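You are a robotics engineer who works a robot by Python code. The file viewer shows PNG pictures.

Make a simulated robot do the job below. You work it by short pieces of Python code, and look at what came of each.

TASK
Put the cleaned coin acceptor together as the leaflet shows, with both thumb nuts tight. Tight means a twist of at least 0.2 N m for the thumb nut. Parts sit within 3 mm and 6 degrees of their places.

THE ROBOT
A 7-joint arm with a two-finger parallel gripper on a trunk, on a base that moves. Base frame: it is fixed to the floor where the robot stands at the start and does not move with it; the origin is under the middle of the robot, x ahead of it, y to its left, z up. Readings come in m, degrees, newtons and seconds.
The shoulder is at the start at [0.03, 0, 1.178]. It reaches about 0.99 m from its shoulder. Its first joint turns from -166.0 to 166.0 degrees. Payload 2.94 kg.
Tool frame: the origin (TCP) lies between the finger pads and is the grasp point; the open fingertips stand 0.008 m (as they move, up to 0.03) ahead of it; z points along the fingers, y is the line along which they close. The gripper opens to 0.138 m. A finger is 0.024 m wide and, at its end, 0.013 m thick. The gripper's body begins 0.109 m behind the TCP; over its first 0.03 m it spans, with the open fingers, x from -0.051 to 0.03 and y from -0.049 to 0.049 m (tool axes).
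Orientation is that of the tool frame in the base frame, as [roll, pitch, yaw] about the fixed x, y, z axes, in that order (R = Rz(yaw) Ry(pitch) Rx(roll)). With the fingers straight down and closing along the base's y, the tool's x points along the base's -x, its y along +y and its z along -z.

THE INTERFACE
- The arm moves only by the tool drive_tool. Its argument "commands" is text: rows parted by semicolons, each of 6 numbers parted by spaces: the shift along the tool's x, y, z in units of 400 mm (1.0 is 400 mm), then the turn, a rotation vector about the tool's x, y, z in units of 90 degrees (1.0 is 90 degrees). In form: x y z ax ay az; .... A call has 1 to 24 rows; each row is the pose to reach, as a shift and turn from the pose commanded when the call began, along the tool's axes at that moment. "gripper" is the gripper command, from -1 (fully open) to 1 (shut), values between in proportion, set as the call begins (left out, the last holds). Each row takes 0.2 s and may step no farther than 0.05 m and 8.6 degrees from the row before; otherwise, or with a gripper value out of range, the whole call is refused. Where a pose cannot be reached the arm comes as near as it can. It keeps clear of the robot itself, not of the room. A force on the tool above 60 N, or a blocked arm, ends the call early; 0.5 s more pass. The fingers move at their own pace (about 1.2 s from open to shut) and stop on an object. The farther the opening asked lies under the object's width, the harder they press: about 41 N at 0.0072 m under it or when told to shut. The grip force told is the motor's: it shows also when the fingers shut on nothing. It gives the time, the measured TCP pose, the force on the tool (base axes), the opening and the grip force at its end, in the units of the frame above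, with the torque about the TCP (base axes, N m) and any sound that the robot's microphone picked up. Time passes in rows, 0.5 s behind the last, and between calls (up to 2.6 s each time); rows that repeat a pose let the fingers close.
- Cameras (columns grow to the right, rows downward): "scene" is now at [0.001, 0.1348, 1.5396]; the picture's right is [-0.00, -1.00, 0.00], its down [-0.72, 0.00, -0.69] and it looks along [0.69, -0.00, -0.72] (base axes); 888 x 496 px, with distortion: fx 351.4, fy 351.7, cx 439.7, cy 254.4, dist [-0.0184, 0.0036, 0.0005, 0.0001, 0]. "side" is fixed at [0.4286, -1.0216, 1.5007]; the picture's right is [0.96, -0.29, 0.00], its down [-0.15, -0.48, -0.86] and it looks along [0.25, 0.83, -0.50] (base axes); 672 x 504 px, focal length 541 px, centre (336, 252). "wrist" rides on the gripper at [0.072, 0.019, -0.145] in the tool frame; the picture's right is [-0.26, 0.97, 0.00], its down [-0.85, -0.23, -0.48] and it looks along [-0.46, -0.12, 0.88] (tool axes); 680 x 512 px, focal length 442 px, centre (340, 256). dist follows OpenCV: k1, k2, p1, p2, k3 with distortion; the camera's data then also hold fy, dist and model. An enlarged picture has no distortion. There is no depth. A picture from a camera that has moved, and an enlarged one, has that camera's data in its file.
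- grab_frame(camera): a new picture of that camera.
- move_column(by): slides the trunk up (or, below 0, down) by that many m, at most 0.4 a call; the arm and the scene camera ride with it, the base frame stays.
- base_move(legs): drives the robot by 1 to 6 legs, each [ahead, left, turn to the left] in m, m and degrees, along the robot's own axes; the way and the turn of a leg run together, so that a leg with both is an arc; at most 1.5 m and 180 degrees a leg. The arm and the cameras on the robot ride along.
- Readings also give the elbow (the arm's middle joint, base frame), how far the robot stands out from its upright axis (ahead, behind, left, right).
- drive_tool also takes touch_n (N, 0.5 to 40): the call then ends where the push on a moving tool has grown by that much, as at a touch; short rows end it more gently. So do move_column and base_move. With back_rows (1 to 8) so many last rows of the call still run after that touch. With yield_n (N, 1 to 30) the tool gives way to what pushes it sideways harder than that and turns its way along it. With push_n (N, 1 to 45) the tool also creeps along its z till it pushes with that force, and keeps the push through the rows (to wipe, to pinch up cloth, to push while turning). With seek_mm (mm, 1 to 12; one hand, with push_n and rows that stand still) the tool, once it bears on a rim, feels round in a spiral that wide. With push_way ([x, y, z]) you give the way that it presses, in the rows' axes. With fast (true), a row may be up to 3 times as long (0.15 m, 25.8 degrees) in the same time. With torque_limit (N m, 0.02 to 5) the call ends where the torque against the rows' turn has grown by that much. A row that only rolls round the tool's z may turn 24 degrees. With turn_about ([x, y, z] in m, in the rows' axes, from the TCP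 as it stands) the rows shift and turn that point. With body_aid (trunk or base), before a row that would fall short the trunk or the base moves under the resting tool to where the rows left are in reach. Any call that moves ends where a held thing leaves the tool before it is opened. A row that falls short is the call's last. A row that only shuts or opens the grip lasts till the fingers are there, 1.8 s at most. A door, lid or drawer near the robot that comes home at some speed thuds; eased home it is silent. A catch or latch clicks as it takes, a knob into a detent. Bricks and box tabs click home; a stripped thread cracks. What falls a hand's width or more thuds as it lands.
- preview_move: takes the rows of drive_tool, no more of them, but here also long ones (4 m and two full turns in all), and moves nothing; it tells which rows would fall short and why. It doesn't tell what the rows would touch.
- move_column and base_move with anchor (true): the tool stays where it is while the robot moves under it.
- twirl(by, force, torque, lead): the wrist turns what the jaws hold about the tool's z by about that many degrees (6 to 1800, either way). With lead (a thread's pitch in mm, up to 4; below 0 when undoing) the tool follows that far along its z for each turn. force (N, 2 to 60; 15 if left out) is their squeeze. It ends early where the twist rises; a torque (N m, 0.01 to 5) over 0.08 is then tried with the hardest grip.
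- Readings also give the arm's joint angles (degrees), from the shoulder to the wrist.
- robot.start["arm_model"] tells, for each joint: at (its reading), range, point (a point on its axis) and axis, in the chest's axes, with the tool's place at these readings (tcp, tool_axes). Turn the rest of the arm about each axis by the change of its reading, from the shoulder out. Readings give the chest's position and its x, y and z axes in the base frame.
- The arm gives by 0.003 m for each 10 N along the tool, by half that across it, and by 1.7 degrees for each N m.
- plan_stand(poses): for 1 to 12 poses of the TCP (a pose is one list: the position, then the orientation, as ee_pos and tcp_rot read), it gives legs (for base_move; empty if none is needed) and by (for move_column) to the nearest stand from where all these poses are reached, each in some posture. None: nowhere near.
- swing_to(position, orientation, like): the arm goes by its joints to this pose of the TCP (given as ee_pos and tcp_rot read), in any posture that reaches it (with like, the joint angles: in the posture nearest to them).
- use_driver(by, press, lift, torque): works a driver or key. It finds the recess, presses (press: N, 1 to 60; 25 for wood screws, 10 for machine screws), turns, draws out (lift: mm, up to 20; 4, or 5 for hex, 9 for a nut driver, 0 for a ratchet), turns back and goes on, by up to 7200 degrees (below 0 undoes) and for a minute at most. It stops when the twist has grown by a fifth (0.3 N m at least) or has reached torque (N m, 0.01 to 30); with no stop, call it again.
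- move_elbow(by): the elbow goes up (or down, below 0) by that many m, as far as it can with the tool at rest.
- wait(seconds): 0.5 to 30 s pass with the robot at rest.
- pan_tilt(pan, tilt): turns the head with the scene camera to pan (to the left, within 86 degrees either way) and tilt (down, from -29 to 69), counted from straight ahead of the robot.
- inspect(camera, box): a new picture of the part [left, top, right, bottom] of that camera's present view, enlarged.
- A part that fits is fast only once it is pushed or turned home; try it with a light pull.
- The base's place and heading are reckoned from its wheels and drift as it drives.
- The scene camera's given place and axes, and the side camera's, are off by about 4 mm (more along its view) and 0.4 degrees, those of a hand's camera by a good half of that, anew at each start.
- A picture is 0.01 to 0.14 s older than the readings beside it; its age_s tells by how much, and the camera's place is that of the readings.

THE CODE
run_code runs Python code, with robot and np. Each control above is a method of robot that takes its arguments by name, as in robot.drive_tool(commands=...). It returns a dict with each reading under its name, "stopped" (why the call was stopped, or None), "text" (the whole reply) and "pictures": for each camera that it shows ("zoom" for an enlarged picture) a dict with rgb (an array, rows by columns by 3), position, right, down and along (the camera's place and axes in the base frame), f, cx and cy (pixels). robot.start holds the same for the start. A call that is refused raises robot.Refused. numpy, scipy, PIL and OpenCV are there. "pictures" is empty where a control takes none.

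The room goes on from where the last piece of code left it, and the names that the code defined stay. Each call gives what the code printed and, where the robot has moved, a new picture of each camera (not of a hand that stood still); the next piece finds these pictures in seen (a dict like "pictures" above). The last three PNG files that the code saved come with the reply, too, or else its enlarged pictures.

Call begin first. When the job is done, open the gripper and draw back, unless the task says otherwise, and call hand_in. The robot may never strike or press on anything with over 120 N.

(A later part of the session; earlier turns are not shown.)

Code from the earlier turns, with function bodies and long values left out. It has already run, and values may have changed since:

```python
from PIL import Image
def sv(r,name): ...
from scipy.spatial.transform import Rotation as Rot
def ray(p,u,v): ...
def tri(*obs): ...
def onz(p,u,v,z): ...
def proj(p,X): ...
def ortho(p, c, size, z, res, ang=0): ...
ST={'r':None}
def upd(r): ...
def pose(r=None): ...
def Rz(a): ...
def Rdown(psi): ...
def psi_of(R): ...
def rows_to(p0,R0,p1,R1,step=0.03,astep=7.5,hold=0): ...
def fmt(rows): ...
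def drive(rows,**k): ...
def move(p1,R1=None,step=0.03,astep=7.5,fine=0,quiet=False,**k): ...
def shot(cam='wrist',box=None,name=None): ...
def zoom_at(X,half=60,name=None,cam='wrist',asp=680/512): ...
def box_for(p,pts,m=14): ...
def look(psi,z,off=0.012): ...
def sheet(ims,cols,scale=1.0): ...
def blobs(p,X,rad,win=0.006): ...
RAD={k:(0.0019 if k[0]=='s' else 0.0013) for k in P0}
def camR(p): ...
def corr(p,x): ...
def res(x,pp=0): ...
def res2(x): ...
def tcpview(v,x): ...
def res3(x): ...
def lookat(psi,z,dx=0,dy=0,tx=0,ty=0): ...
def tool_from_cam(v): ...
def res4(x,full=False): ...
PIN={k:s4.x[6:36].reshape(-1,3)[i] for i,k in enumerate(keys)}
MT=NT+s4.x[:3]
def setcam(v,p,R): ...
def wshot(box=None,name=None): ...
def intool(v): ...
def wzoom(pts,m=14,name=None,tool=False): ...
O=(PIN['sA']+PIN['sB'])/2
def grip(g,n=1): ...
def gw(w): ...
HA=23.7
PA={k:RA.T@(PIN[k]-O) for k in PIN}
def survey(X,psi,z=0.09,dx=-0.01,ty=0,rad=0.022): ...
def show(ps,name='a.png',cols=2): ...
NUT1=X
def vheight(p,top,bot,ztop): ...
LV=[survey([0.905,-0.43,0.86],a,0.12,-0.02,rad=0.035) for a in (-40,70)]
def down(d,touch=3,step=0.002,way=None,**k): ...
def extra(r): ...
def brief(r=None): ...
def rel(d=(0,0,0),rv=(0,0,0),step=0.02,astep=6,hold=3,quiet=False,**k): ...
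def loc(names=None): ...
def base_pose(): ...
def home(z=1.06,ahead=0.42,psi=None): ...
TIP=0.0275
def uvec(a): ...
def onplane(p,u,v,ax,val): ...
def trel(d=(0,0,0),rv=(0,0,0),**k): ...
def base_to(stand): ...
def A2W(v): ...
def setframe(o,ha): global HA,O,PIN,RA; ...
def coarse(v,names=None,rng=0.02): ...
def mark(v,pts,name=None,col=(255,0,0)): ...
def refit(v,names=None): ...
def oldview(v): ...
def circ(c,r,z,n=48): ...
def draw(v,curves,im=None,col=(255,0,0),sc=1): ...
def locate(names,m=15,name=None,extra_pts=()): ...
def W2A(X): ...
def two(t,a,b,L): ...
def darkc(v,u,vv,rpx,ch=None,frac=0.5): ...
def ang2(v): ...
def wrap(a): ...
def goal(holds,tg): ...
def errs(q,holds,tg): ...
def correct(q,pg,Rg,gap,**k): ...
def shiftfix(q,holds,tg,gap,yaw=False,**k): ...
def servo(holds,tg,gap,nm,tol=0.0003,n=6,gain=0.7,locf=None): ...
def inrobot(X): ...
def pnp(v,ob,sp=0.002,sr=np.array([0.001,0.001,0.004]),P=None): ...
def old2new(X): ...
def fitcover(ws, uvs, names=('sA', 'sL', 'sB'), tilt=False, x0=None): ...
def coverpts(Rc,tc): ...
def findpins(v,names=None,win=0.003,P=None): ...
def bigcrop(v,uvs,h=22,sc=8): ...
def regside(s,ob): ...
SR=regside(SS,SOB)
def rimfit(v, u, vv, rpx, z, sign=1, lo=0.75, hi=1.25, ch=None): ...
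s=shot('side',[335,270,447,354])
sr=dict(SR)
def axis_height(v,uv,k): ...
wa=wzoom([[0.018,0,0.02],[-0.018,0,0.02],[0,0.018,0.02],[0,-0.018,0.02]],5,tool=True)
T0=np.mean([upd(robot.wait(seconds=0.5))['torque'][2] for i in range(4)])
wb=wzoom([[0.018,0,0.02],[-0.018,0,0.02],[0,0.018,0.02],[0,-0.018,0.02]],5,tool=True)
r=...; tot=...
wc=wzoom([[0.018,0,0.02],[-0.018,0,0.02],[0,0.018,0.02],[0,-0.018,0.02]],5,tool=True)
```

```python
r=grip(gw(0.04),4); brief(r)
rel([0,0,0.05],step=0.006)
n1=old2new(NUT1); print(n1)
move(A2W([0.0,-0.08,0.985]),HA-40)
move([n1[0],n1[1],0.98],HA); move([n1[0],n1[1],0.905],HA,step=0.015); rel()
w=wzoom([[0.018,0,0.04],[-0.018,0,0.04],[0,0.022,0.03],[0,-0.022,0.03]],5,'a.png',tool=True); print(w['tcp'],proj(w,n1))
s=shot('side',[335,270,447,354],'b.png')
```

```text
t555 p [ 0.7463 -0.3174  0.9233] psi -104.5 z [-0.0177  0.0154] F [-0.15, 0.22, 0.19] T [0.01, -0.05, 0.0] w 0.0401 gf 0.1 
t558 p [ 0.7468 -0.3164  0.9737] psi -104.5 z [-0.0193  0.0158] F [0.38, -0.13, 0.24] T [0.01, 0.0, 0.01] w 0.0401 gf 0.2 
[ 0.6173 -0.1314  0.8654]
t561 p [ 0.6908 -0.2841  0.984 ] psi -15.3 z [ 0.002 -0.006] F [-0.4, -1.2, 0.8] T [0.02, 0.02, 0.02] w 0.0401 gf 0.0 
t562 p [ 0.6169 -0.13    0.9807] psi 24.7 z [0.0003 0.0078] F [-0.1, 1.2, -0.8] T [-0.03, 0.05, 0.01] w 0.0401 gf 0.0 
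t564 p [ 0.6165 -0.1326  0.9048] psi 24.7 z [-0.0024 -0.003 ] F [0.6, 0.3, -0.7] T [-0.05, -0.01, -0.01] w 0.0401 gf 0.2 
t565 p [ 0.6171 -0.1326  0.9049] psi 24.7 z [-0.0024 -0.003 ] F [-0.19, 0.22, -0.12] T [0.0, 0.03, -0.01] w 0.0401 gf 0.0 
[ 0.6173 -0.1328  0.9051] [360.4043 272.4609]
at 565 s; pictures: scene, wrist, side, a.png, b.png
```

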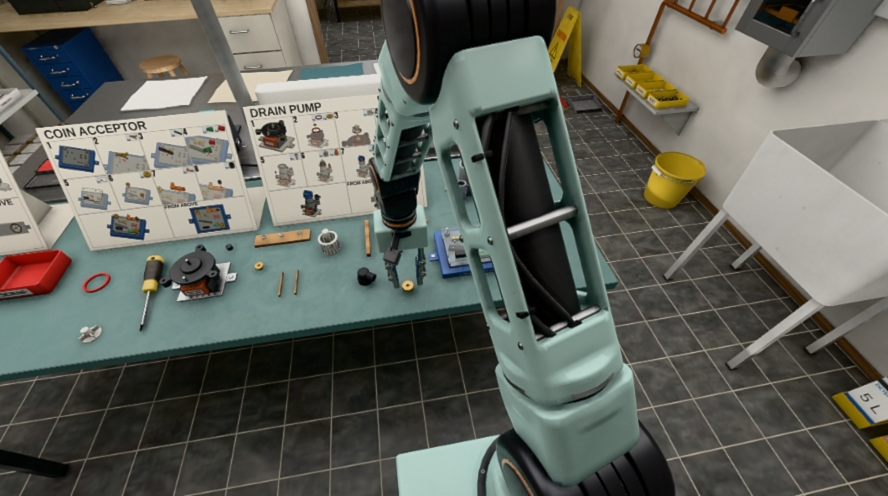

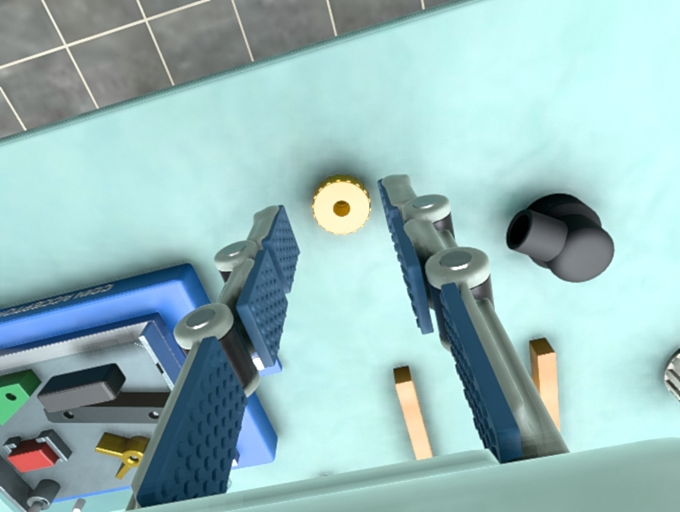

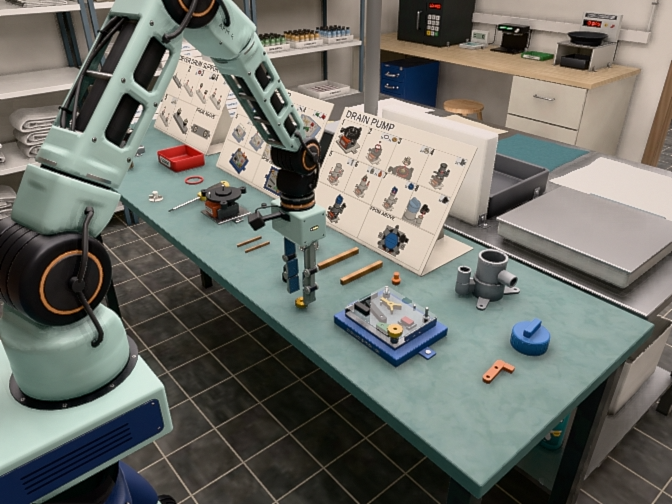

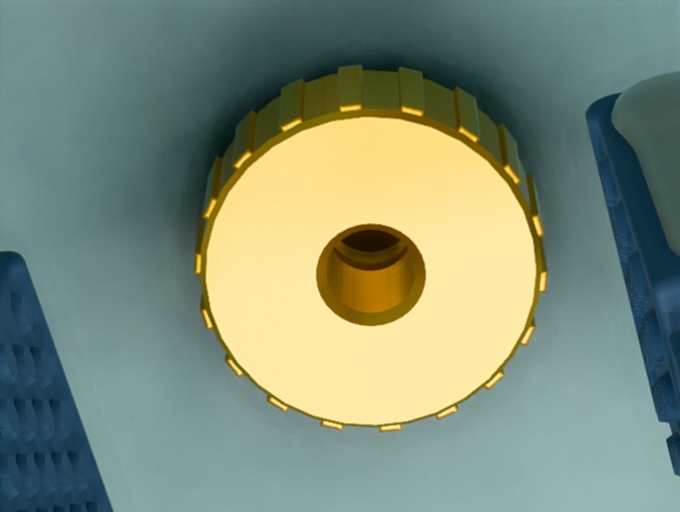

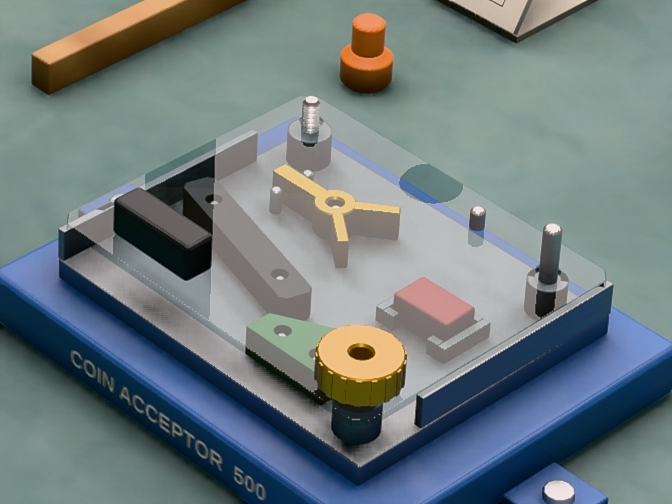

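```python
t=intool(w); zt_=w['tcp'][2]-0.8652
c,rr,e=rimfit(t,371,274.5,53,zt_); print(c,rr,e)
trel([c[0],c[1]-0.0003,0.006])
trel([0,0,zt_+0.0100-TIP-0.006],step=0.002,touch_n=4)
NB=[[0.018,0,0.02],[-0.018,0,0.02],[0,0.018,0.02],[0,-0.018,0.02]]
def nutc(z=0.017,name=None):
    w=wzoom(NB,5,name,tool=True); t=intool(w); u=proj(t,[0,0,z])
    c,rr,e=rimfit(t,u[0],u[1],57,z,lo=0.6,hi=1.4); u=proj(t,c); c,rr,e=rimfit(t,u[0],u[1],57,z)
    z2=MT[2]+(z-MT[2])*0.00412/rr; c,rr,e=rimfit(t,u[0],u[1],57,z2); print('nut in tool',c*1000,'fit',e,'tcp',w['tcp']); return c
c=nutc()
if abs(c[0])>0.0006: trel([c[0],c[1]-0.0003,0]); c=nutc()
r=grip(gw(0.022),3); brief(r)
r=grip(1,3); brief(r)
rel([0,0,0.02],step=0.004)
c=nutc(name='c.png')
holdN=[c+[0,0,0.0148]]; tg=[PIN['sB']]
Rg=Rdown(HA+60); pg=tg[0]-Rg@holdN[0]
p,R=pose(); move([p[0],p[1],0.975],R)
move([pg[0],pg[1],0.975],Rg); move(pg+[0,0,0.015],Rg,step=0.01); rel()
nm=['r1','r2','cp','c1']
q=locate(nm,m=30,name='a.png'); errs(q,holdN,tg)
s=shot('side',[335,255,447,339],'b.png')
```

```text
[-0.0012  0.002   0.0399] 0.004109591063480981 0.006197196722734343
t566 p [ 0.6174 -0.1318  0.8987] psi 24.7 z [-0.0024 -0.003 ] F [0.09, -0.02, -0.04] T [0.03, -0.03, -0.01] w 0.0401 gf 0.1 
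t568 p [ 0.6167 -0.1311  0.8823] psi 24.7 z [-0.0024 -0.003 ] F [-0.06, -0.34, -0.52] T [0.0, 0.01, 0.0] w 0.0401 gf 0.1 
nut in tool [-0.5618  0.589  18.3633] fit 0.0064166506318352745 tcp [ 0.6166 -0.131   0.8835]
t570 p [ 0.6167 -0.1311  0.8822] psi 24.7 z [-0.0024 -0.003 ] F [0.28, -0.25, -0.16] T [0.01, 0.03, 0.0] w 0.0252 gf 15.1 
t571 p [ 0.6167 -0.1311  0.8822] psi 24.7 z [-0.0024 -0.003 ] F [-0.13, 0.4, -0.24] T [-0.02, -0.01, 0.01] w 0.0252 gf 38.7 
t572 p [ 0.6168 -0.1306  0.9032] psi 24.7 z [-0.0024 -0.003 ] F [0.0, -0.06, 0.07] T [-0.03, 0.05, 0.03] w 0.0252 gf 38.7 
nut in tool [-0.4064  0.3601 17.9621] fit 0.006132337382947373 tcp [ 0.6172 -0.1305  0.9026]
t573 p [ 0.6177 -0.1303  0.9746] psi 24.7 z [-0.0024 -0.003 ] F [0.5, -0.1, -0.4] T [0.01, -0.04, 0.01] w 0.0252 gf 39.3 
t576 p [ 0.7799 -0.1845  0.9753] psi 84.6 z [0.0074 0.0046] F [0.0, 0.3, -0.2] T [0.0, -0.04, 0.0] w 0.0252 gf 39.1 
t577 p [ 0.7797 -0.1831  0.9498] psi 84.4 z [-0.0142 -0.0021] F [0.0, 1.1, -0.6] T [0.0, 0.04, 0.01] w 0.0252 gf 39.2 
t578 p [ 0.7799 -0.1831  0.95  ] psi 84.4 z [-0.0142 -0.0021] F [0.0, 0.13, -0.87] T [0.0, 0.03, 0.04] w 0.0252 gf 39.2 
pins ['r1', 'r2', 'cp', 'c1'] rms 0.051 dx [-0.3416 -0.7255  0.7092] [-0.0018 -0.0065 -0.0559]
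err (acceptor axes, mm) [ 0.33 -1.57 14.71] tilt [-0.75 -0.16]
at 578 s; pictures: scene, wrist, side, c.png, a.png, b.png
```

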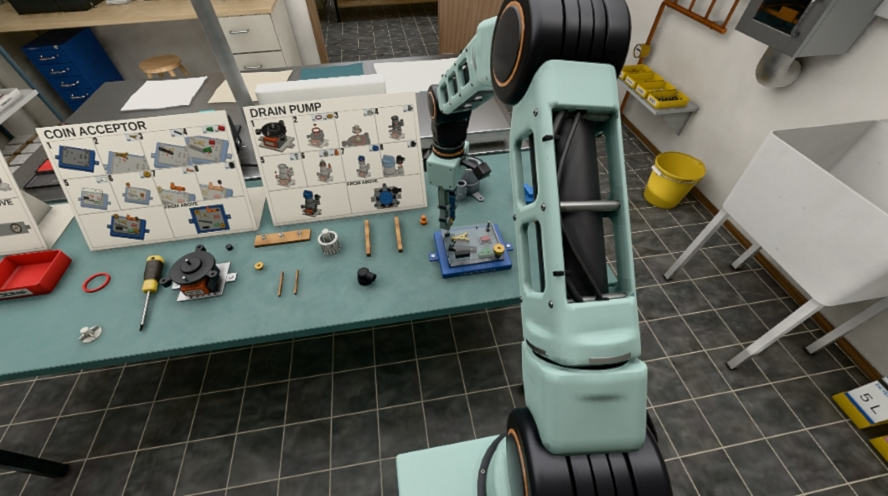

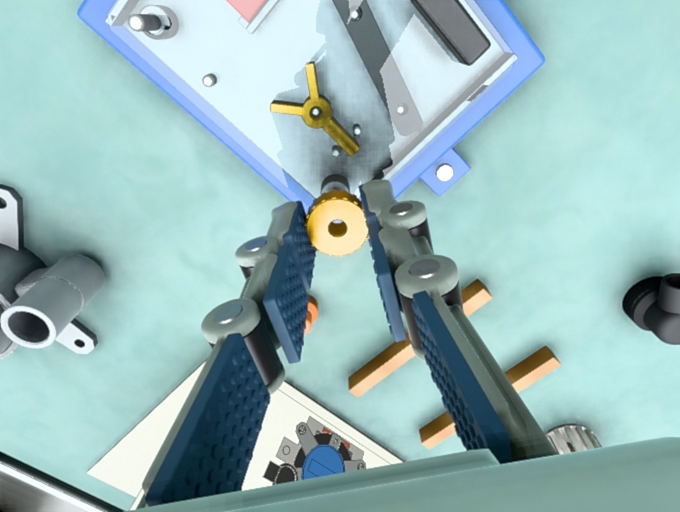

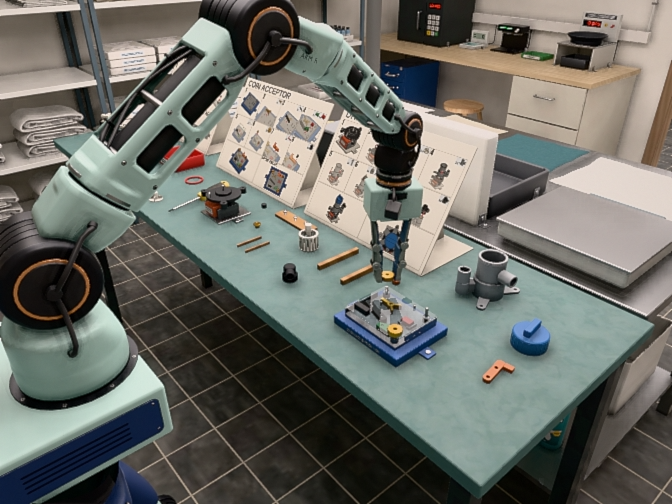

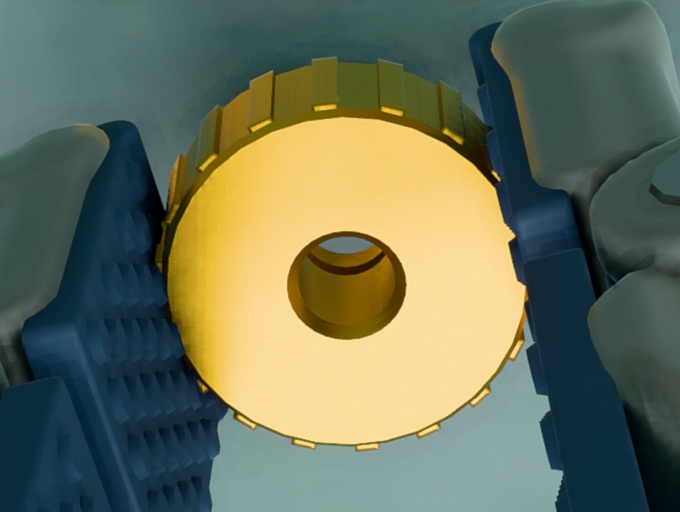

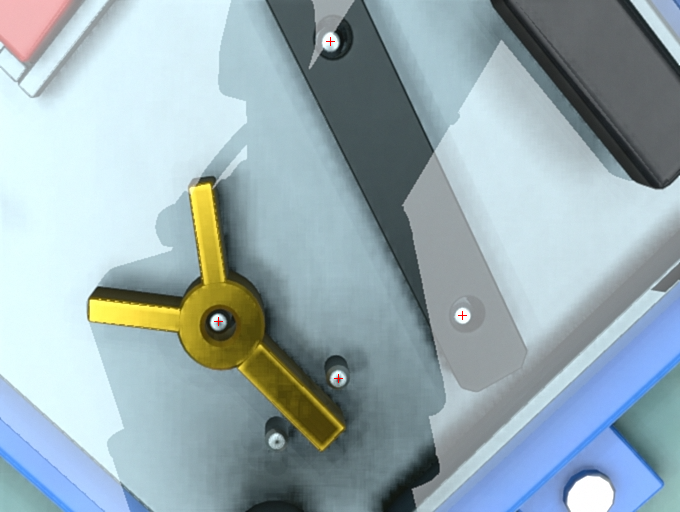

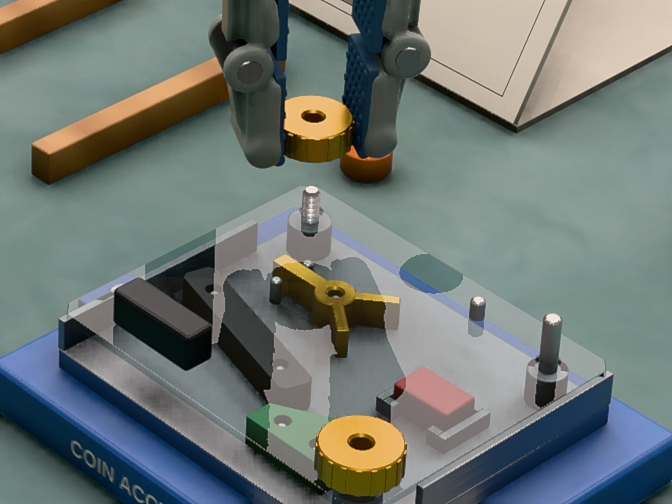

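```python
rv=Rot.from_matrix(Rg@q['R'].T).as_rotvec(degrees=True)*0.5; rv[2]=0
rel([0,0,-0.003],rv)
q=locate(nm,m=30); errs(q,holdN,tg)
shiftfix(q,holdN,tg,0.006)
lf=lambda nm: locate(nm,m=30)
q=servo(holdN,tg,0.002,nm,tol=0.00035,gain=0.6,locf=lf)
r=down(0.010,3,0.0005)
q=lf(nm); errs(q,holdN,tg)
w=wzoom(NB,5,'a.png',tool=True)
s=shot('side',[335,255,447,339],'b.png')
```

```text
t578 p [ 0.7798 -0.1841  0.9482] psi 84.4 z [-0.0035  0.0003] F [0.07, 0.07, -0.5] T [-0.01, 0.0, -0.01] w 0.0252 gf 38.7 
pins ['r1', 'r2', 'cp', 'c1'] rms 0.061 dx [-0.2107  0.1779 -0.3764] [-0.0029 -0.0107  0.1089]
err (acceptor axes, mm) [ 0.23 -1.25 11.55] tilt [-0.19 -0.04]
t580 p [ 0.781  -0.1838  0.9418] psi 84.4 z [-0.0036 -0.0014] F [-0.1, 0.03, -0.1] T [-0.02, -0.01, 0.0] w 0.0252 gf 39.1 
pins ['r1', 'r2', 'cp', 'c1'] rms 0.079 dx [ 0.1337 -0.3858  0.422 ] [-0.0053 -0.0113 -0.0538]
err (acceptor axes, mm) [0.77 0.69 6.79] tilt [-0.19 -0.05]
pins ['r1', 'r2', 'cp'] rms 0.030 dx [ 0.5591 -0.8581 -0.2439] [-0.0056 -0.0093 -0.0183]
err (acceptor axes, mm) [-0.38 -0.09  2.09] tilt [-0.19  0.01]
pins ['r1', 'r2', 'cp', 'c1'] rms 0.053 dx [-0.0624 -1.2185  0.1889] [-0.0001 -0.0047 -0.0248]
err (acceptor axes, mm) [ 0.15 -0.06  1.06] tilt [-0.23 -0.02]
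  >> stopped in row 19: the force on the tool changed by as much as was asked; the commanded pose now lies on the row's line, as far along as the tool got
t586 p [ 0.7806 -0.184   0.9293] psi 84.5 z [-0.0019 -0.0016] F [1.0, 0.9, 0.5] T [-0.01, -0.05, -0.01] w 0.0241 gf 35.1 STOP
pins ['r1', 'r2', 'c1'] rms 0.067 dx [-0.3022 -0.7714  0.0637] [-0.0012 -0.0076 -0.0374]
err (acceptor axes, mm) [ 0.4  -0.35 -5.57] tilt [-0.12 -0.07]
at 586 s; pictures: scene, wrist, side, a.png, b.png
```

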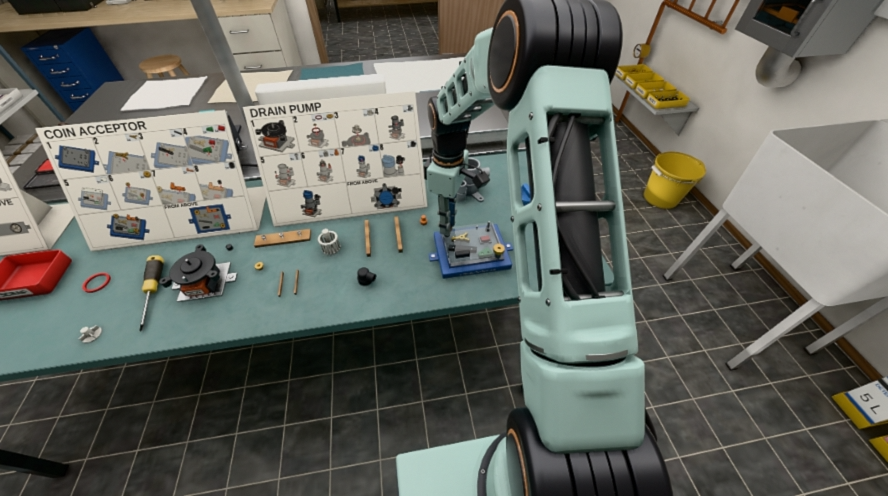

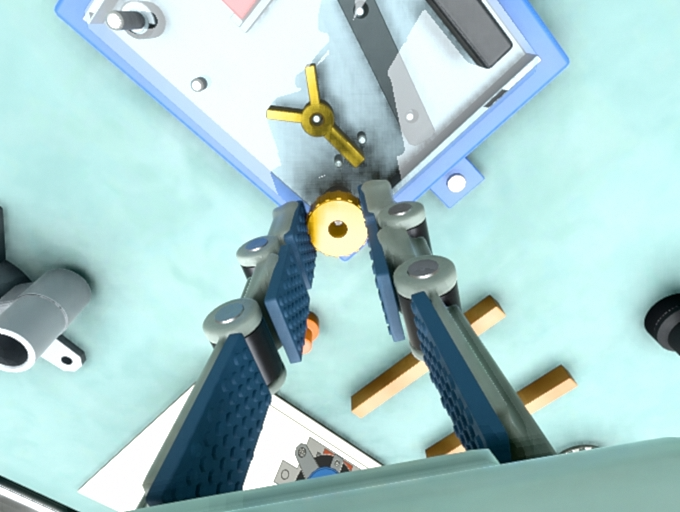

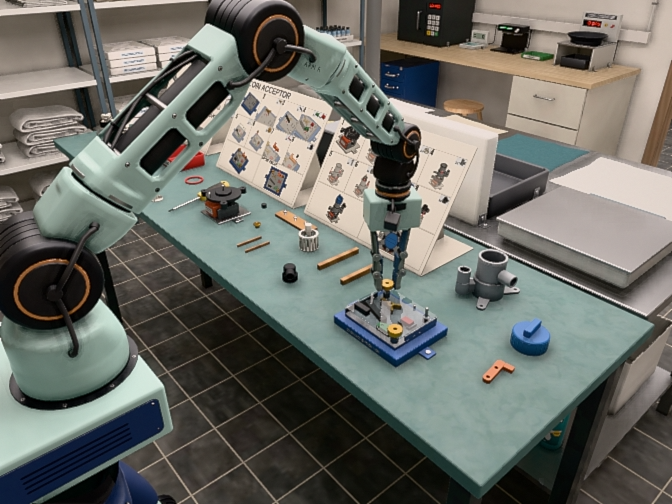

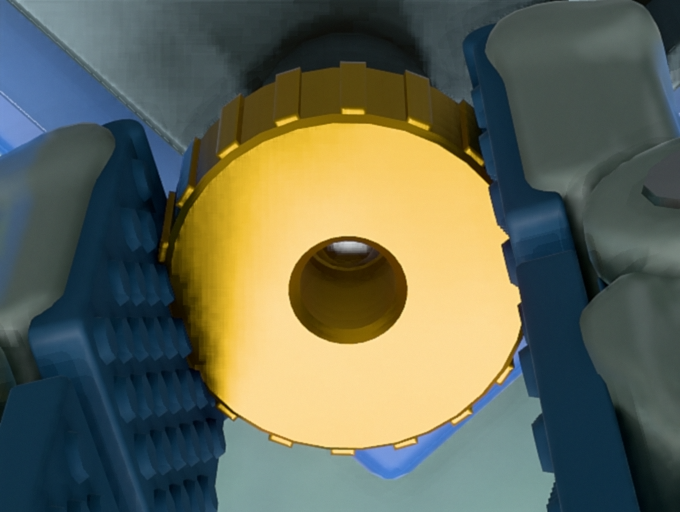

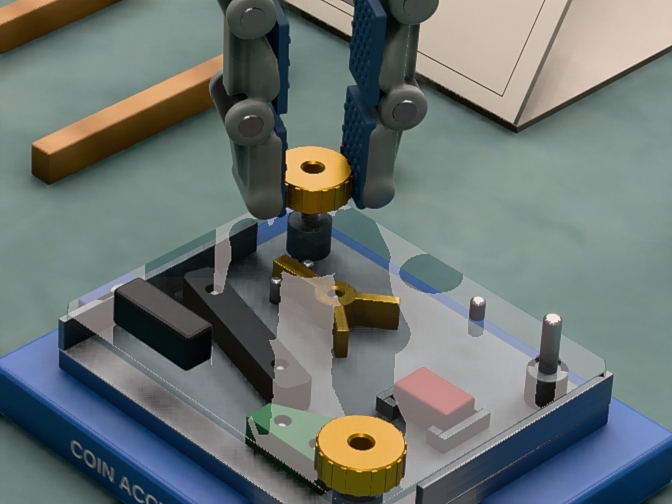

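```python
rel([0,0,-0.0009])
r=upd(robot.twirl(by=540,force=15,torque=0.3,lead=1.0)); extra(r); brief(r)
w1=wzoom(NB,5,tool=True)
r=grip(1,4); brief(r)
for lim in (0.25,0.1):
    r=drive([np.r_[0,0,0,0,0,1.5*(i+1)/90] for i in range(4)],torque_limit=lim); brief(r)
r=grip(gw(0.037),4)
w2=wzoom(NB,5,tool=True); show([w1,w2])
```

```text
t587 p [ 0.7806 -0.184   0.9293] psi 84.5 z [-0.0017  0.0002] F [-0.1, -0.07, 2.52] T [0.02, -0.01, 0.01] w 0.0241 gf 34.9 
  >> fingers rolled: 540.0 | strokes: 4
t614 p [ 0.7796 -0.1809  0.9298] psi -95.7 z [-0.0087  0.0009] F [-0.18, 0.13, -0.15] T [0.02, -0.03, 0.02] w 0.0372 gf 0.5 
t616 p [ 0.7796 -0.1809  0.9298] psi -95.7 z [-0.0087  0.0009] F [-0.11, -0.29, -0.13] T [0.01, -0.03, 0.01] w 0.024 gf 40.9 
t617 p [ 0.7796 -0.1809  0.9298] psi -101.7 z [-0.0075 -0.002 ] F [-0.7, 0.1, 0.3] T [-0.11, -0.04, 0.01] w 0.024 gf 40.2 
t618 p [ 0.7797 -0.1809  0.9298] psi -107.6 z [-0.0094 -0.0007] F [-0.9, 1.2, 1.1] T [0.02, -0.03, 0.02] w 0.024 gf 41.3
at 619 s; pictures: scene, wrist, side, a.png
```

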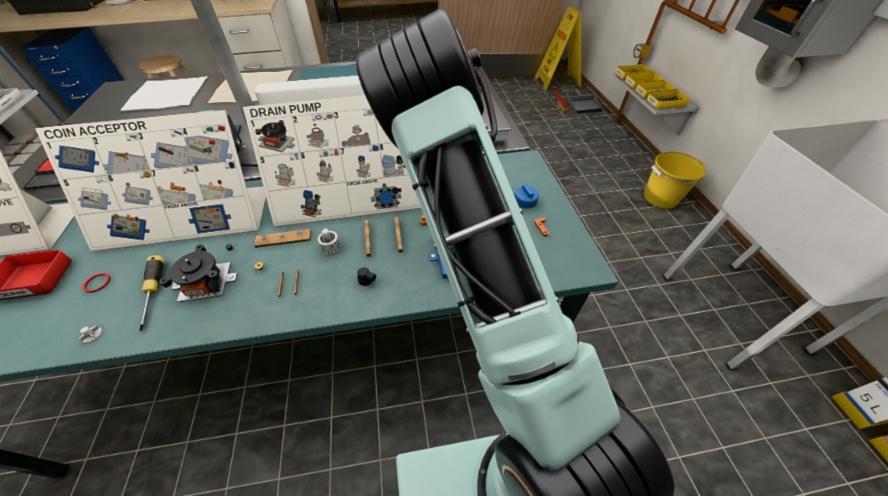

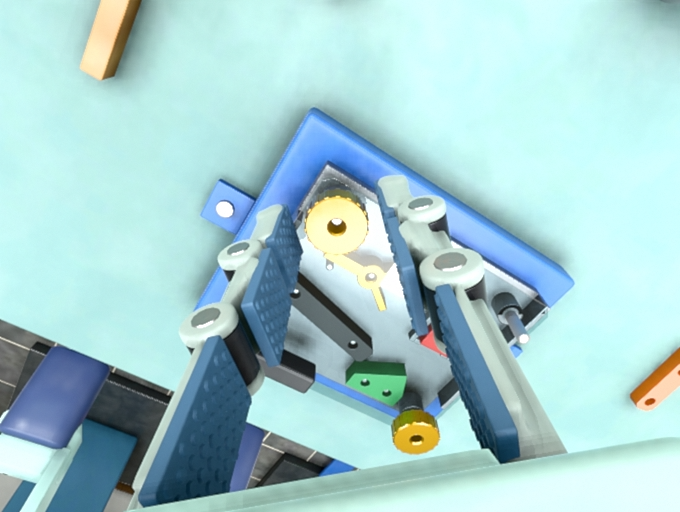

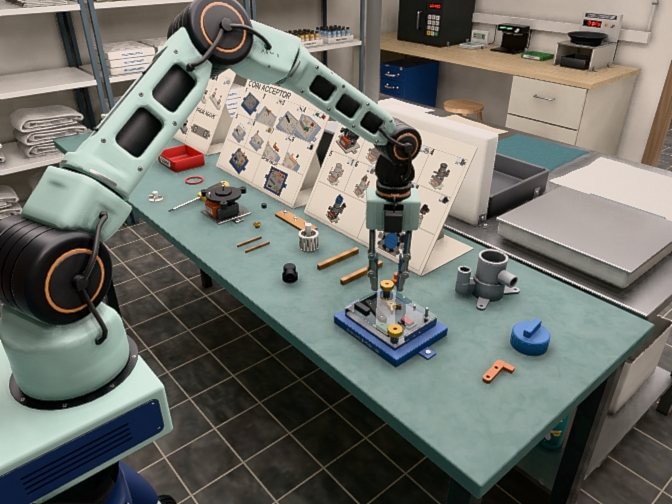

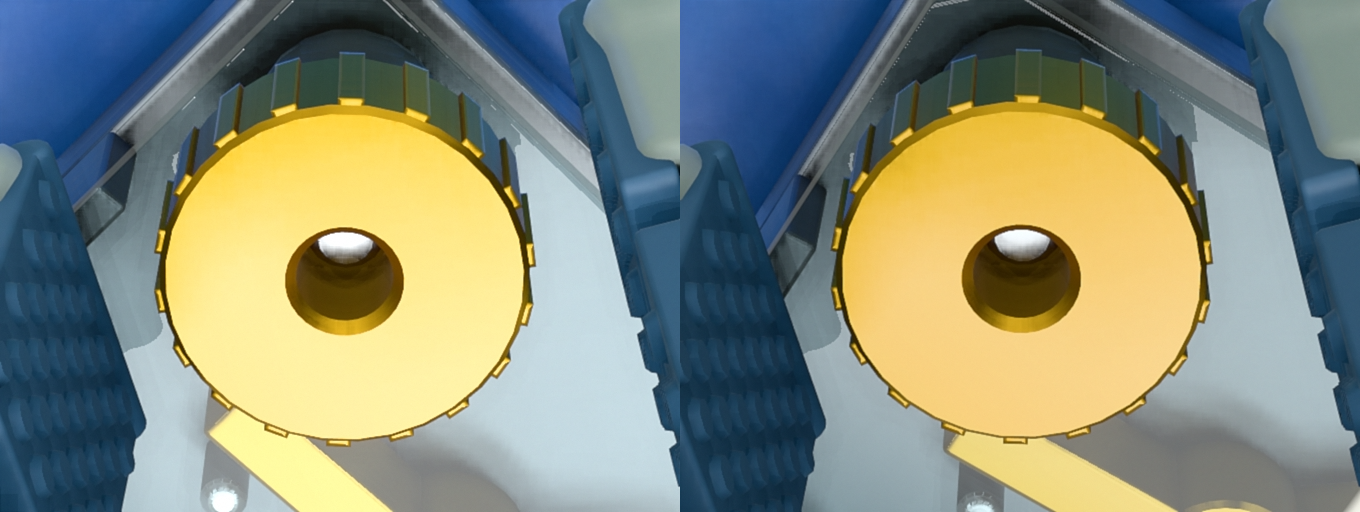

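```python
c=nutc(0.019)
trel([c[0],c[1]-0.0003,c[2]-0.017])
c=nutc()
r=upd(robot.twirl(by=1200,force=15,torque=0.32,lead=1.0)); extra(r); brief(r)
w1=wzoom(NB,5,'a.png',tool=True)
s=shot('side',[335,270,447,354],'b.png')
```

```text
nut in tool [-0.074   0.0658 18.5236] fit 0.0074005837192637515 tcp [ 0.7802 -0.181   0.9291]
t620 p [ 0.7816 -0.1819  0.9271] psi -107.7 z [-0.0094 -0.0007] F [-0.16, 0.24, -0.28] T [-0.03, -0.05, -0.02] w 0.0371 gf 0.1 
nut in tool [-0.0647  0.0257 16.4412] fit 0.0067398929271800774 tcp [ 0.7819 -0.1816  0.9271]
  >> fingers rolled: 923.0 | strokes: 8 | stopped: the twist at the wrist rose to the torque asked for
t691 p [ 0.7801 -0.1812  0.9226] psi -138.1 z [ 0.0012 -0.0013] F [-0.18, 0.44, 0.95] T [-0.01, -0.03, -0.02] w 0.0367 gf 0.0 STOP
at 691 s; pictures: scene, wrist, side, a.png, b.png
```

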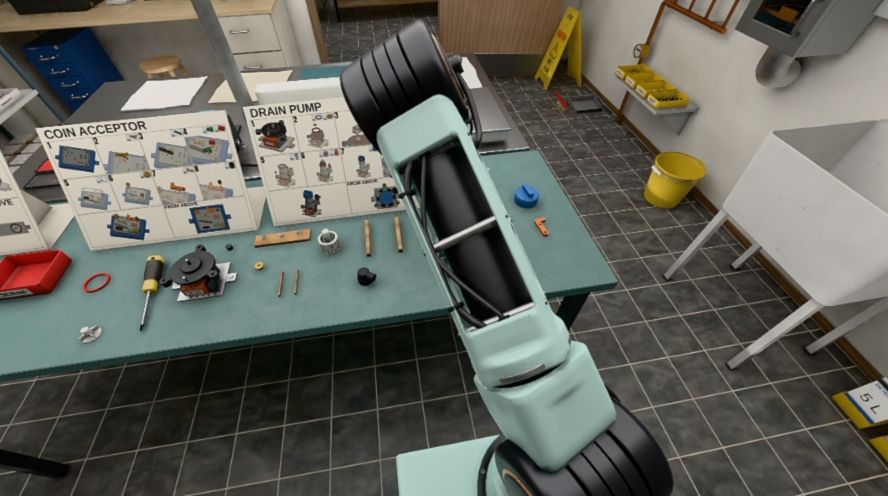

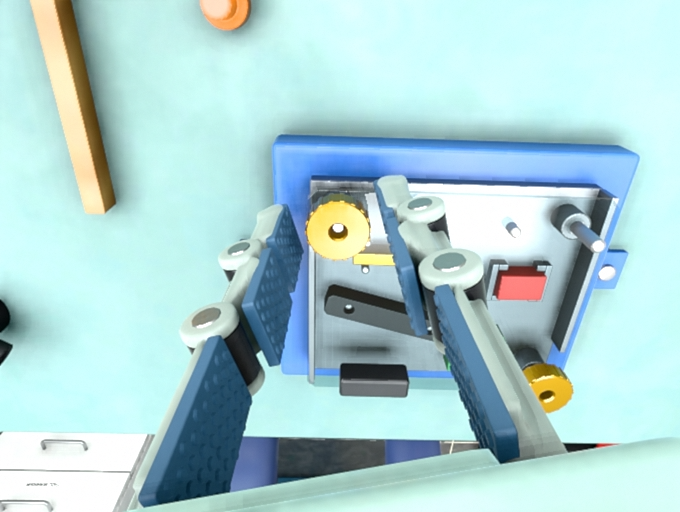

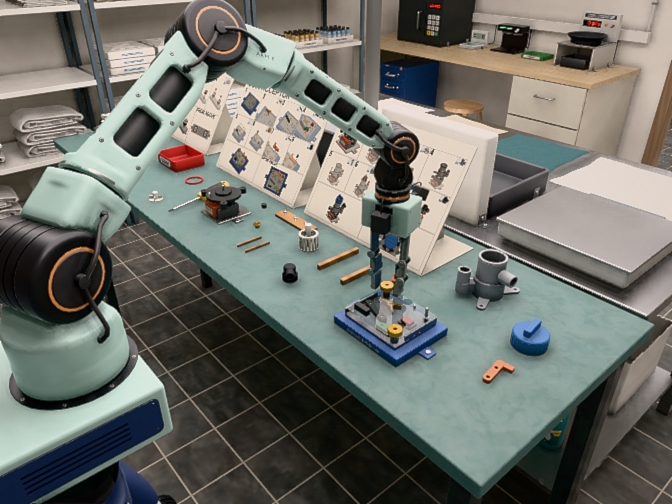

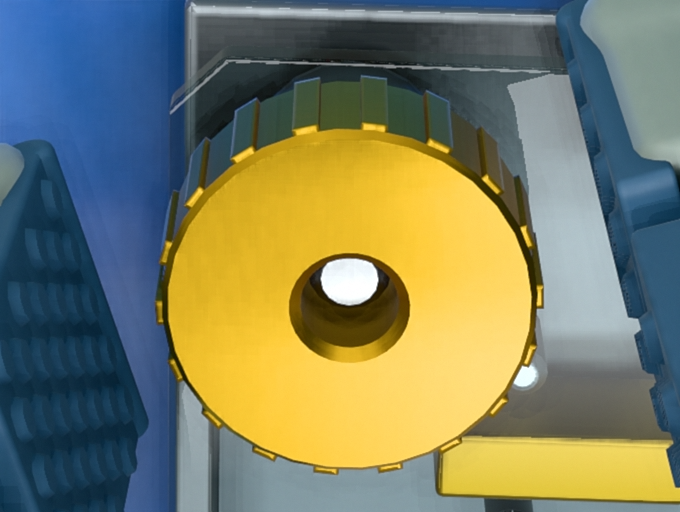

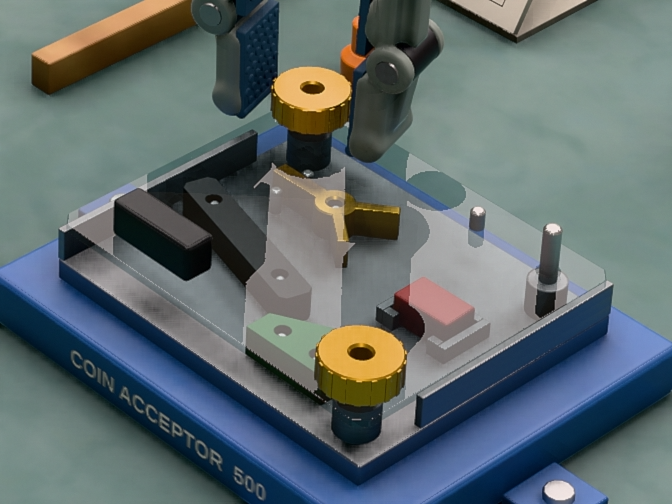

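```python
print('nut B top',axis_height(sr,(312,88),'sB'))
r=grip(1,4); brief(r)
print('rest',[upd(robot.wait(seconds=0.5))['torque'][2] for j in range(3)])
r=drive([np.r_[0,0,0,0,0,1.5*(i+1)/90] for i in range(6)],torque_limit=0.27); brief(r)
r=grip(gw(0.04),4); brief(r)
w2=wzoom(NB,5,tool=True); show([w1,w2])
rel([0,0,0.055],step=0.006)
move(A2W([-0.03,0.0,0.985]),-90); move(A2W([0.02,0.0,0.975]),HA-90); rel()
q=locate(['r1','cp','sL','g1','g2'],m=40,name='b.png')
```

```text
nut B top (np.float64(0.9071030104653062), np.float64(8.844788395386798e-05))
t692 p [ 0.7802 -0.1814  0.9226] psi -138.1 z [ 0.0012 -0.0013] F [-0.1, -0.14, 0.27] T [-0.05, 0.01, 0.01] w 0.0241 gf 41.4 
rest [-0.01, -0.02, 0.0]
  >> stopped in row 3: the torque grew by the amount asked; the commanded pose is now the measured one
t694 p [ 0.7802 -0.1814  0.9226] psi -139.1 z [ 0.0011 -0.0013] F [-0.8, 0.4, 0.3] T [-0.01, -0.04, -0.13] w 0.0241 gf 40.8 STOP
t696 p [ 0.7802 -0.1814  0.9227] psi -139.0 z [-0.  0.] F [-0.24, -0.12, 0.27] T [-0.02, -0.02, 0.02] w 0.0402 gf 0.2 
t698 p [ 0.7824 -0.1827  0.9768] psi -139.0 z [-0.  0.] F [-0.35, -0.06, -0.36] T [-0.01, 0.0, -0.03] w 0.0402 gf 0.0 
t700 p [ 0.749  -0.2223  0.9857] psi -89.8 z [0.0017 0.0035] F [-0.5, 0.3, -0.6] T [-0.01, -0.03, 0.06] w 0.0402 gf 0.1 
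t702 p [ 0.7711 -0.2676  0.9743] psi -65.2 z [-0.0023  0.0009] F [-1.4, -0.1, 0.2] T [-0.03, -0.01, -0.02] w 0.0396 gf 0.0 
t702 p [ 0.7711 -0.2678  0.9743] psi -65.3 z [-0.0016 -0.0007] F [0.04, 0.14, -0.3] T [-0.01, 0.0, -0.01] w 0.04 gf 0.6 
pins ['r1', 'cp', 'g2'] rms 0.011 dx [-0.5088 -0.1528 -0.7126] [ 0.0041 -0.0009 -0.0502]
at 702 s; pictures: scene, wrist, side, a.png, b.png
```

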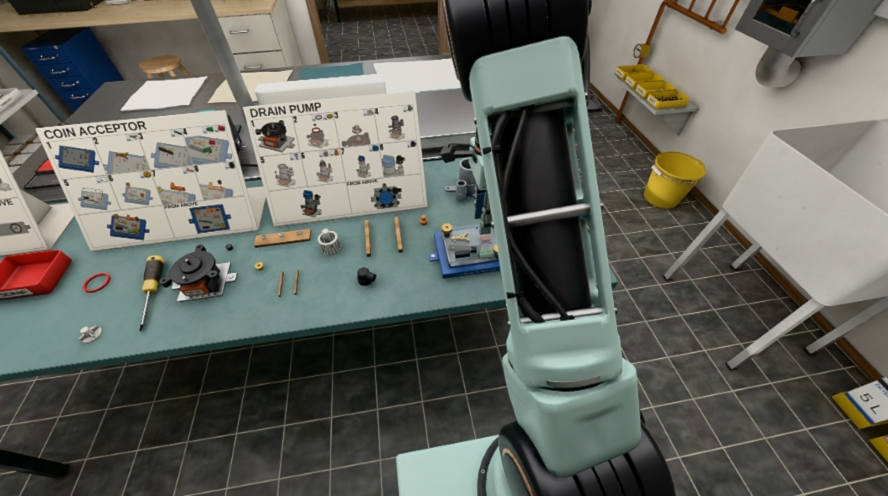

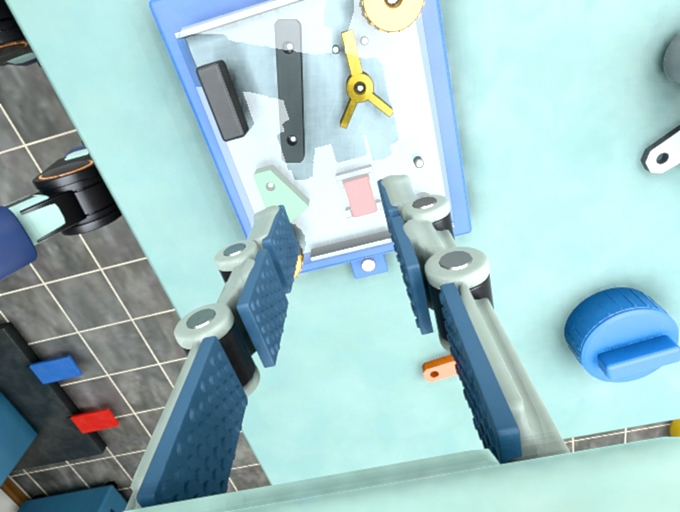

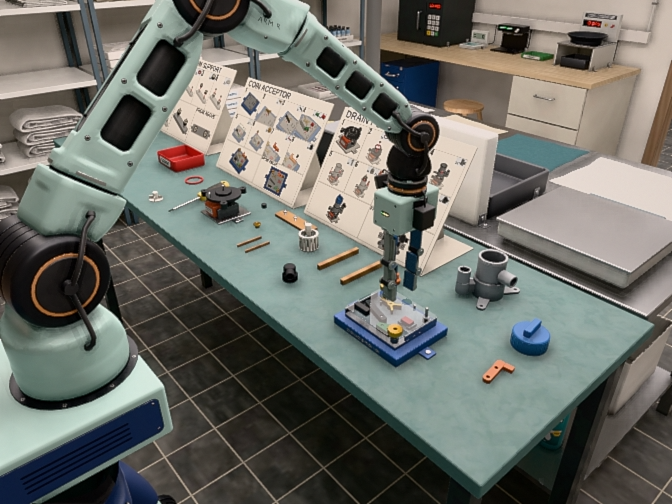

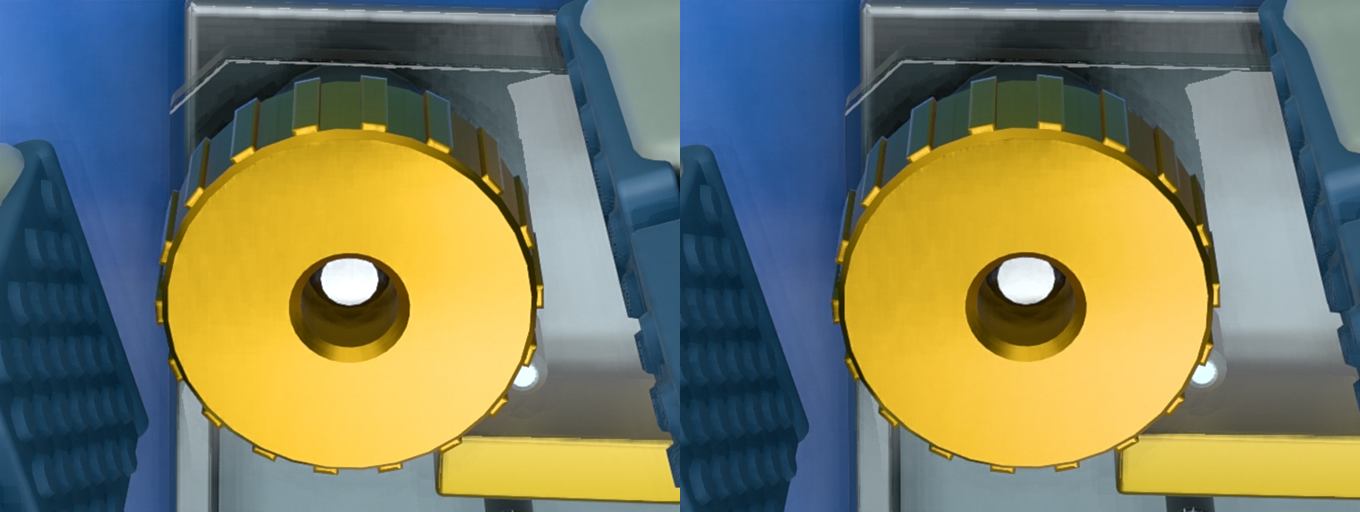

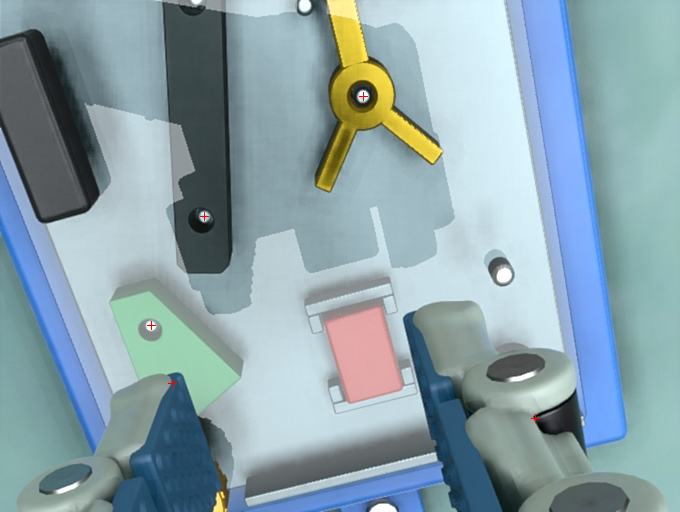

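```python
X,e=tri((q,503,274.5),(sr,477.8,209.8)); print(W2A(X)*1000,e,W2A(X)*1000-PA['sL']*1000)
PA['lp']=W2A(X); RAD['lp']=0.0016; setframe(O,HA)
h1=old2new([0.8707,-0.4355,0.8587]); h2=old2new([0.8961,-0.4198,0.8587]); al=ang2(h1-h2); print(al,np.linalg.norm(h1-h2))
for n,uv in [('end',(12,140)),('s1',(45,82)),('s2',(39,198)),('far',(523,170)),('tab1',(426,222)),('tab2',(514,222)),('tab3',(502,353)),('tab4',(415,349))]:
    X=old2new(onz(LV[0],*uv,0.8587)); print(n,(Rz(-al)@(X-h1))[:2]*1000)
print('th',vheight(LV[0],(45,82),(50,63),0.8587),vheight(LV[1],(906-680,304),(906-680,281),0.8587))
```

```text
[ 21.3764  42.2569 899.8658] [0.00017414046990340727, 0.00017414046990303752] [-30.1935   0.2606  -9.9058]
-147.30079375936887 0.029860509037858043
end [ 8.4078 -0.1604]
s1 [ 4.5432 -7.2184]
s2 [5.2734 6.6914]
far [-51.5971   0.2377]
tab1 [-40.691    7.1845]
tab2 [-51.1401   6.6248]
tab3 [-51.2462  23.2902]
tab4 [-40.5808  23.3397]
th 0.007989629752145344 0.00802078216533797
at 702 s; pictures: none, as the robot has not moved
```

```python
gp=h1+Rz(al)@np.array([-0.017,0,0])
move([gp[0]-0.02,gp[1]+0.03,0.99],-105); move([gp[0],gp[1],0.98],al); grip(gw(0.027),2)
move([gp[0],gp[1],0.895],al,step=0.015); rel()
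LB=[[0.038,0,0.03],[-0.03,0,0.02],[0.03,0.025,0.03],[0,-0.02,0.03]]
w=wzoom(LB,5,'a.png',tool=True); print(ST['r']['joint angles'])
```

```text
t704 p [ 0.8687 -0.3856  0.9915] psi -105.0 z [-0.0012  0.0021] F [0.1, -0.7, 0.0] T [-0.03, -0.01, 0.01] w 0.04 gf 0.1 
t706 p [ 0.8894 -0.4158  0.9801] psi -147.4 z [-0.004  -0.0067] F [0.1, 0.2, 0.4] T [-0.01, 0.0, -0.03] w 0.04 gf 0.0 
t708 p [ 0.8883 -0.4166  0.8937] psi -147.5 z [ 0.0004 -0.0039] F [-0.5, -0.2, 1.2] T [0.0, 0.01, 0.04] w 0.0267 gf 0.5 
t709 p [ 0.8882 -0.4164  0.8942] psi -147.5 z [ 0.0019 -0.0029] F [0.16, 0.06, -0.02] T [-0.04, 0.0, 0.02] w 0.0267 gf 0.4 
[5.1, 61.9, -35.1, 69.7, 36.0, 58.9, 128.6]
at 709 s; pictures: scene, wrist, side, a.png
```

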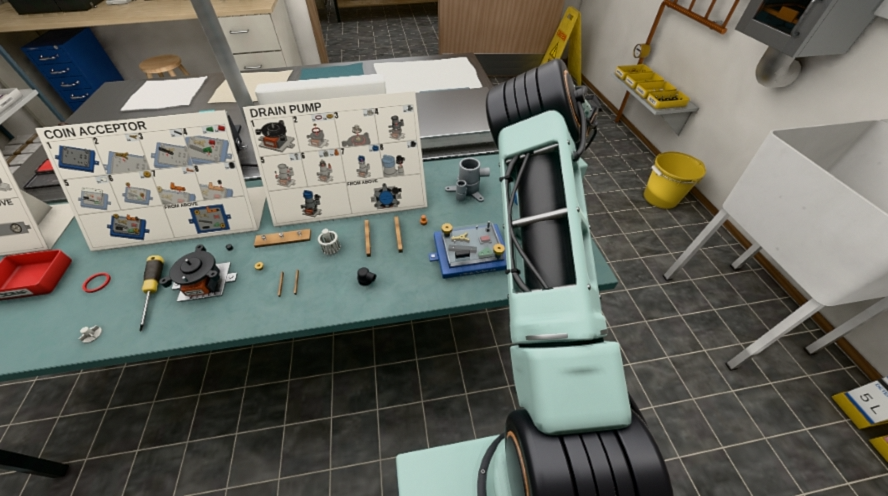

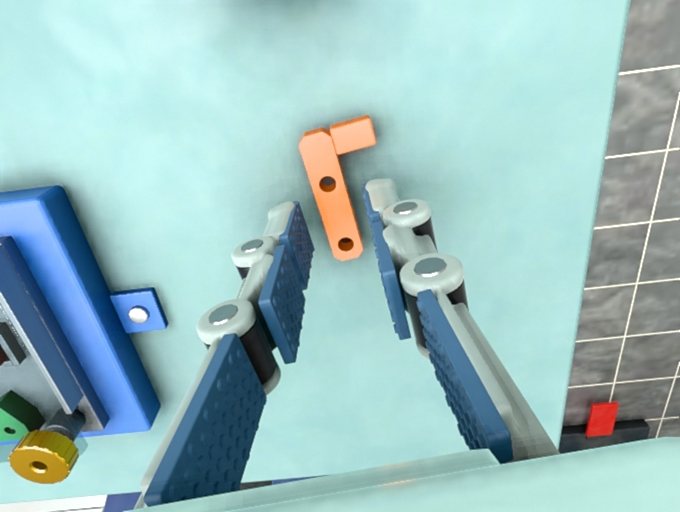

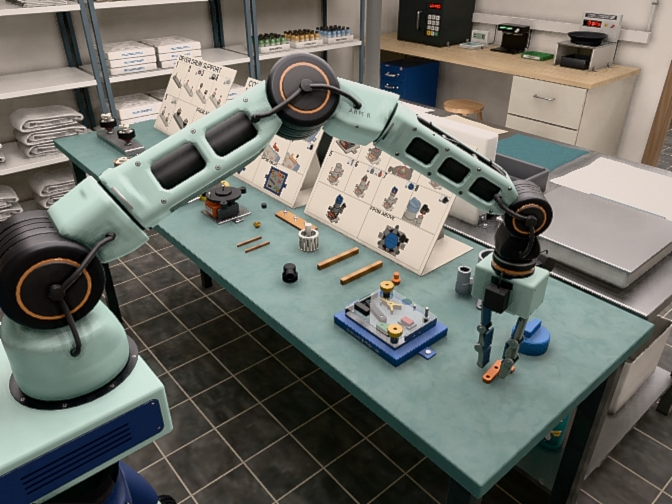

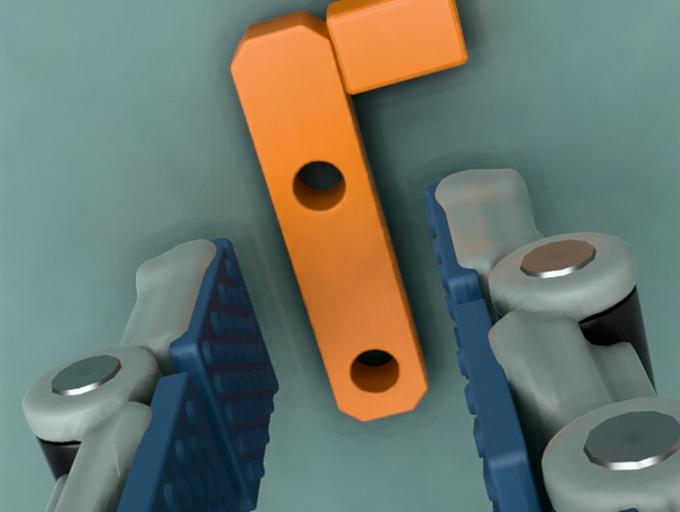

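```python
t=intool(w); zt_=w['tcp'][2]-0.8586
A=rimfit(t,319.5,185.5,25,zt_,ch=0); B=rimfit(t,374.5,371,23,zt_,ch=0); print(A,B,np.linalg.norm(A[0]-B[0]))
A,B=A[0],B[0]
trel([B[0]+0.017,(A[1]+B[1])/2-0.0003,0.005])
trel([0,0,zt_+0.008-0.0016-TIP-0.005],step=0.002,touch_n=3)
r=grip(gw(0.011),3); brief(r)
r=grip(1,3); brief(r)
zl=wshot()['tcp'][2]-0.8586; print(zl)
rel([0,0,0.02],step=0.004)
w=wzoom(LB,5,'a.png',tool=True)
```

```text
(array([ 0.0129, -0.0004,  0.0357]), np.float64(0.003645582953779621), np.float64(0.02081508221271275)) (array([-0.0172, -0.0003,  0.0357]), np.float64(0.003668672907812509), np.float64(0.019903586857380987)) 0.03005960518684947
t710 p [ 0.8879 -0.4162  0.8881] psi -147.5 z [ 0.0004 -0.0039] F [0.0, -0.23, 0.15] T [0.01, 0.0, 0.02] w 0.0267 gf 0.4 
t712 p [ 0.8871 -0.4161  0.8806] psi -147.5 z [ 0.0019 -0.0029] F [-0.43, -0.02, 0.62] T [0.0, -0.04, 0.0] w 0.0267 gf 0.1 
t713 p [ 0.8871 -0.4161  0.8805] psi -147.5 z [ 0.0019 -0.0029] F [-0.04, 0.01, 0.37] T [0.01, 0.0, 0.0] w 0.0141 gf 16.1 
t714 p [ 0.8871 -0.4161  0.8805] psi -147.5 z [ 0.0019 -0.0029] F [-0.13, -0.03, -0.04] T [0.01, 0.03, 0.02] w 0.0141 gf 40.6 
0.021157921262440427
t715 p [ 0.8874 -0.4155  0.8992] psi -147.5 z [ 0.0019 -0.0029] F [0.3, 0.36, 0.34] T [-0.02, 0.0, -0.05] w 0.0141 gf 40.8
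at 715 s; pictures: scene, wrist, side, a.png
```

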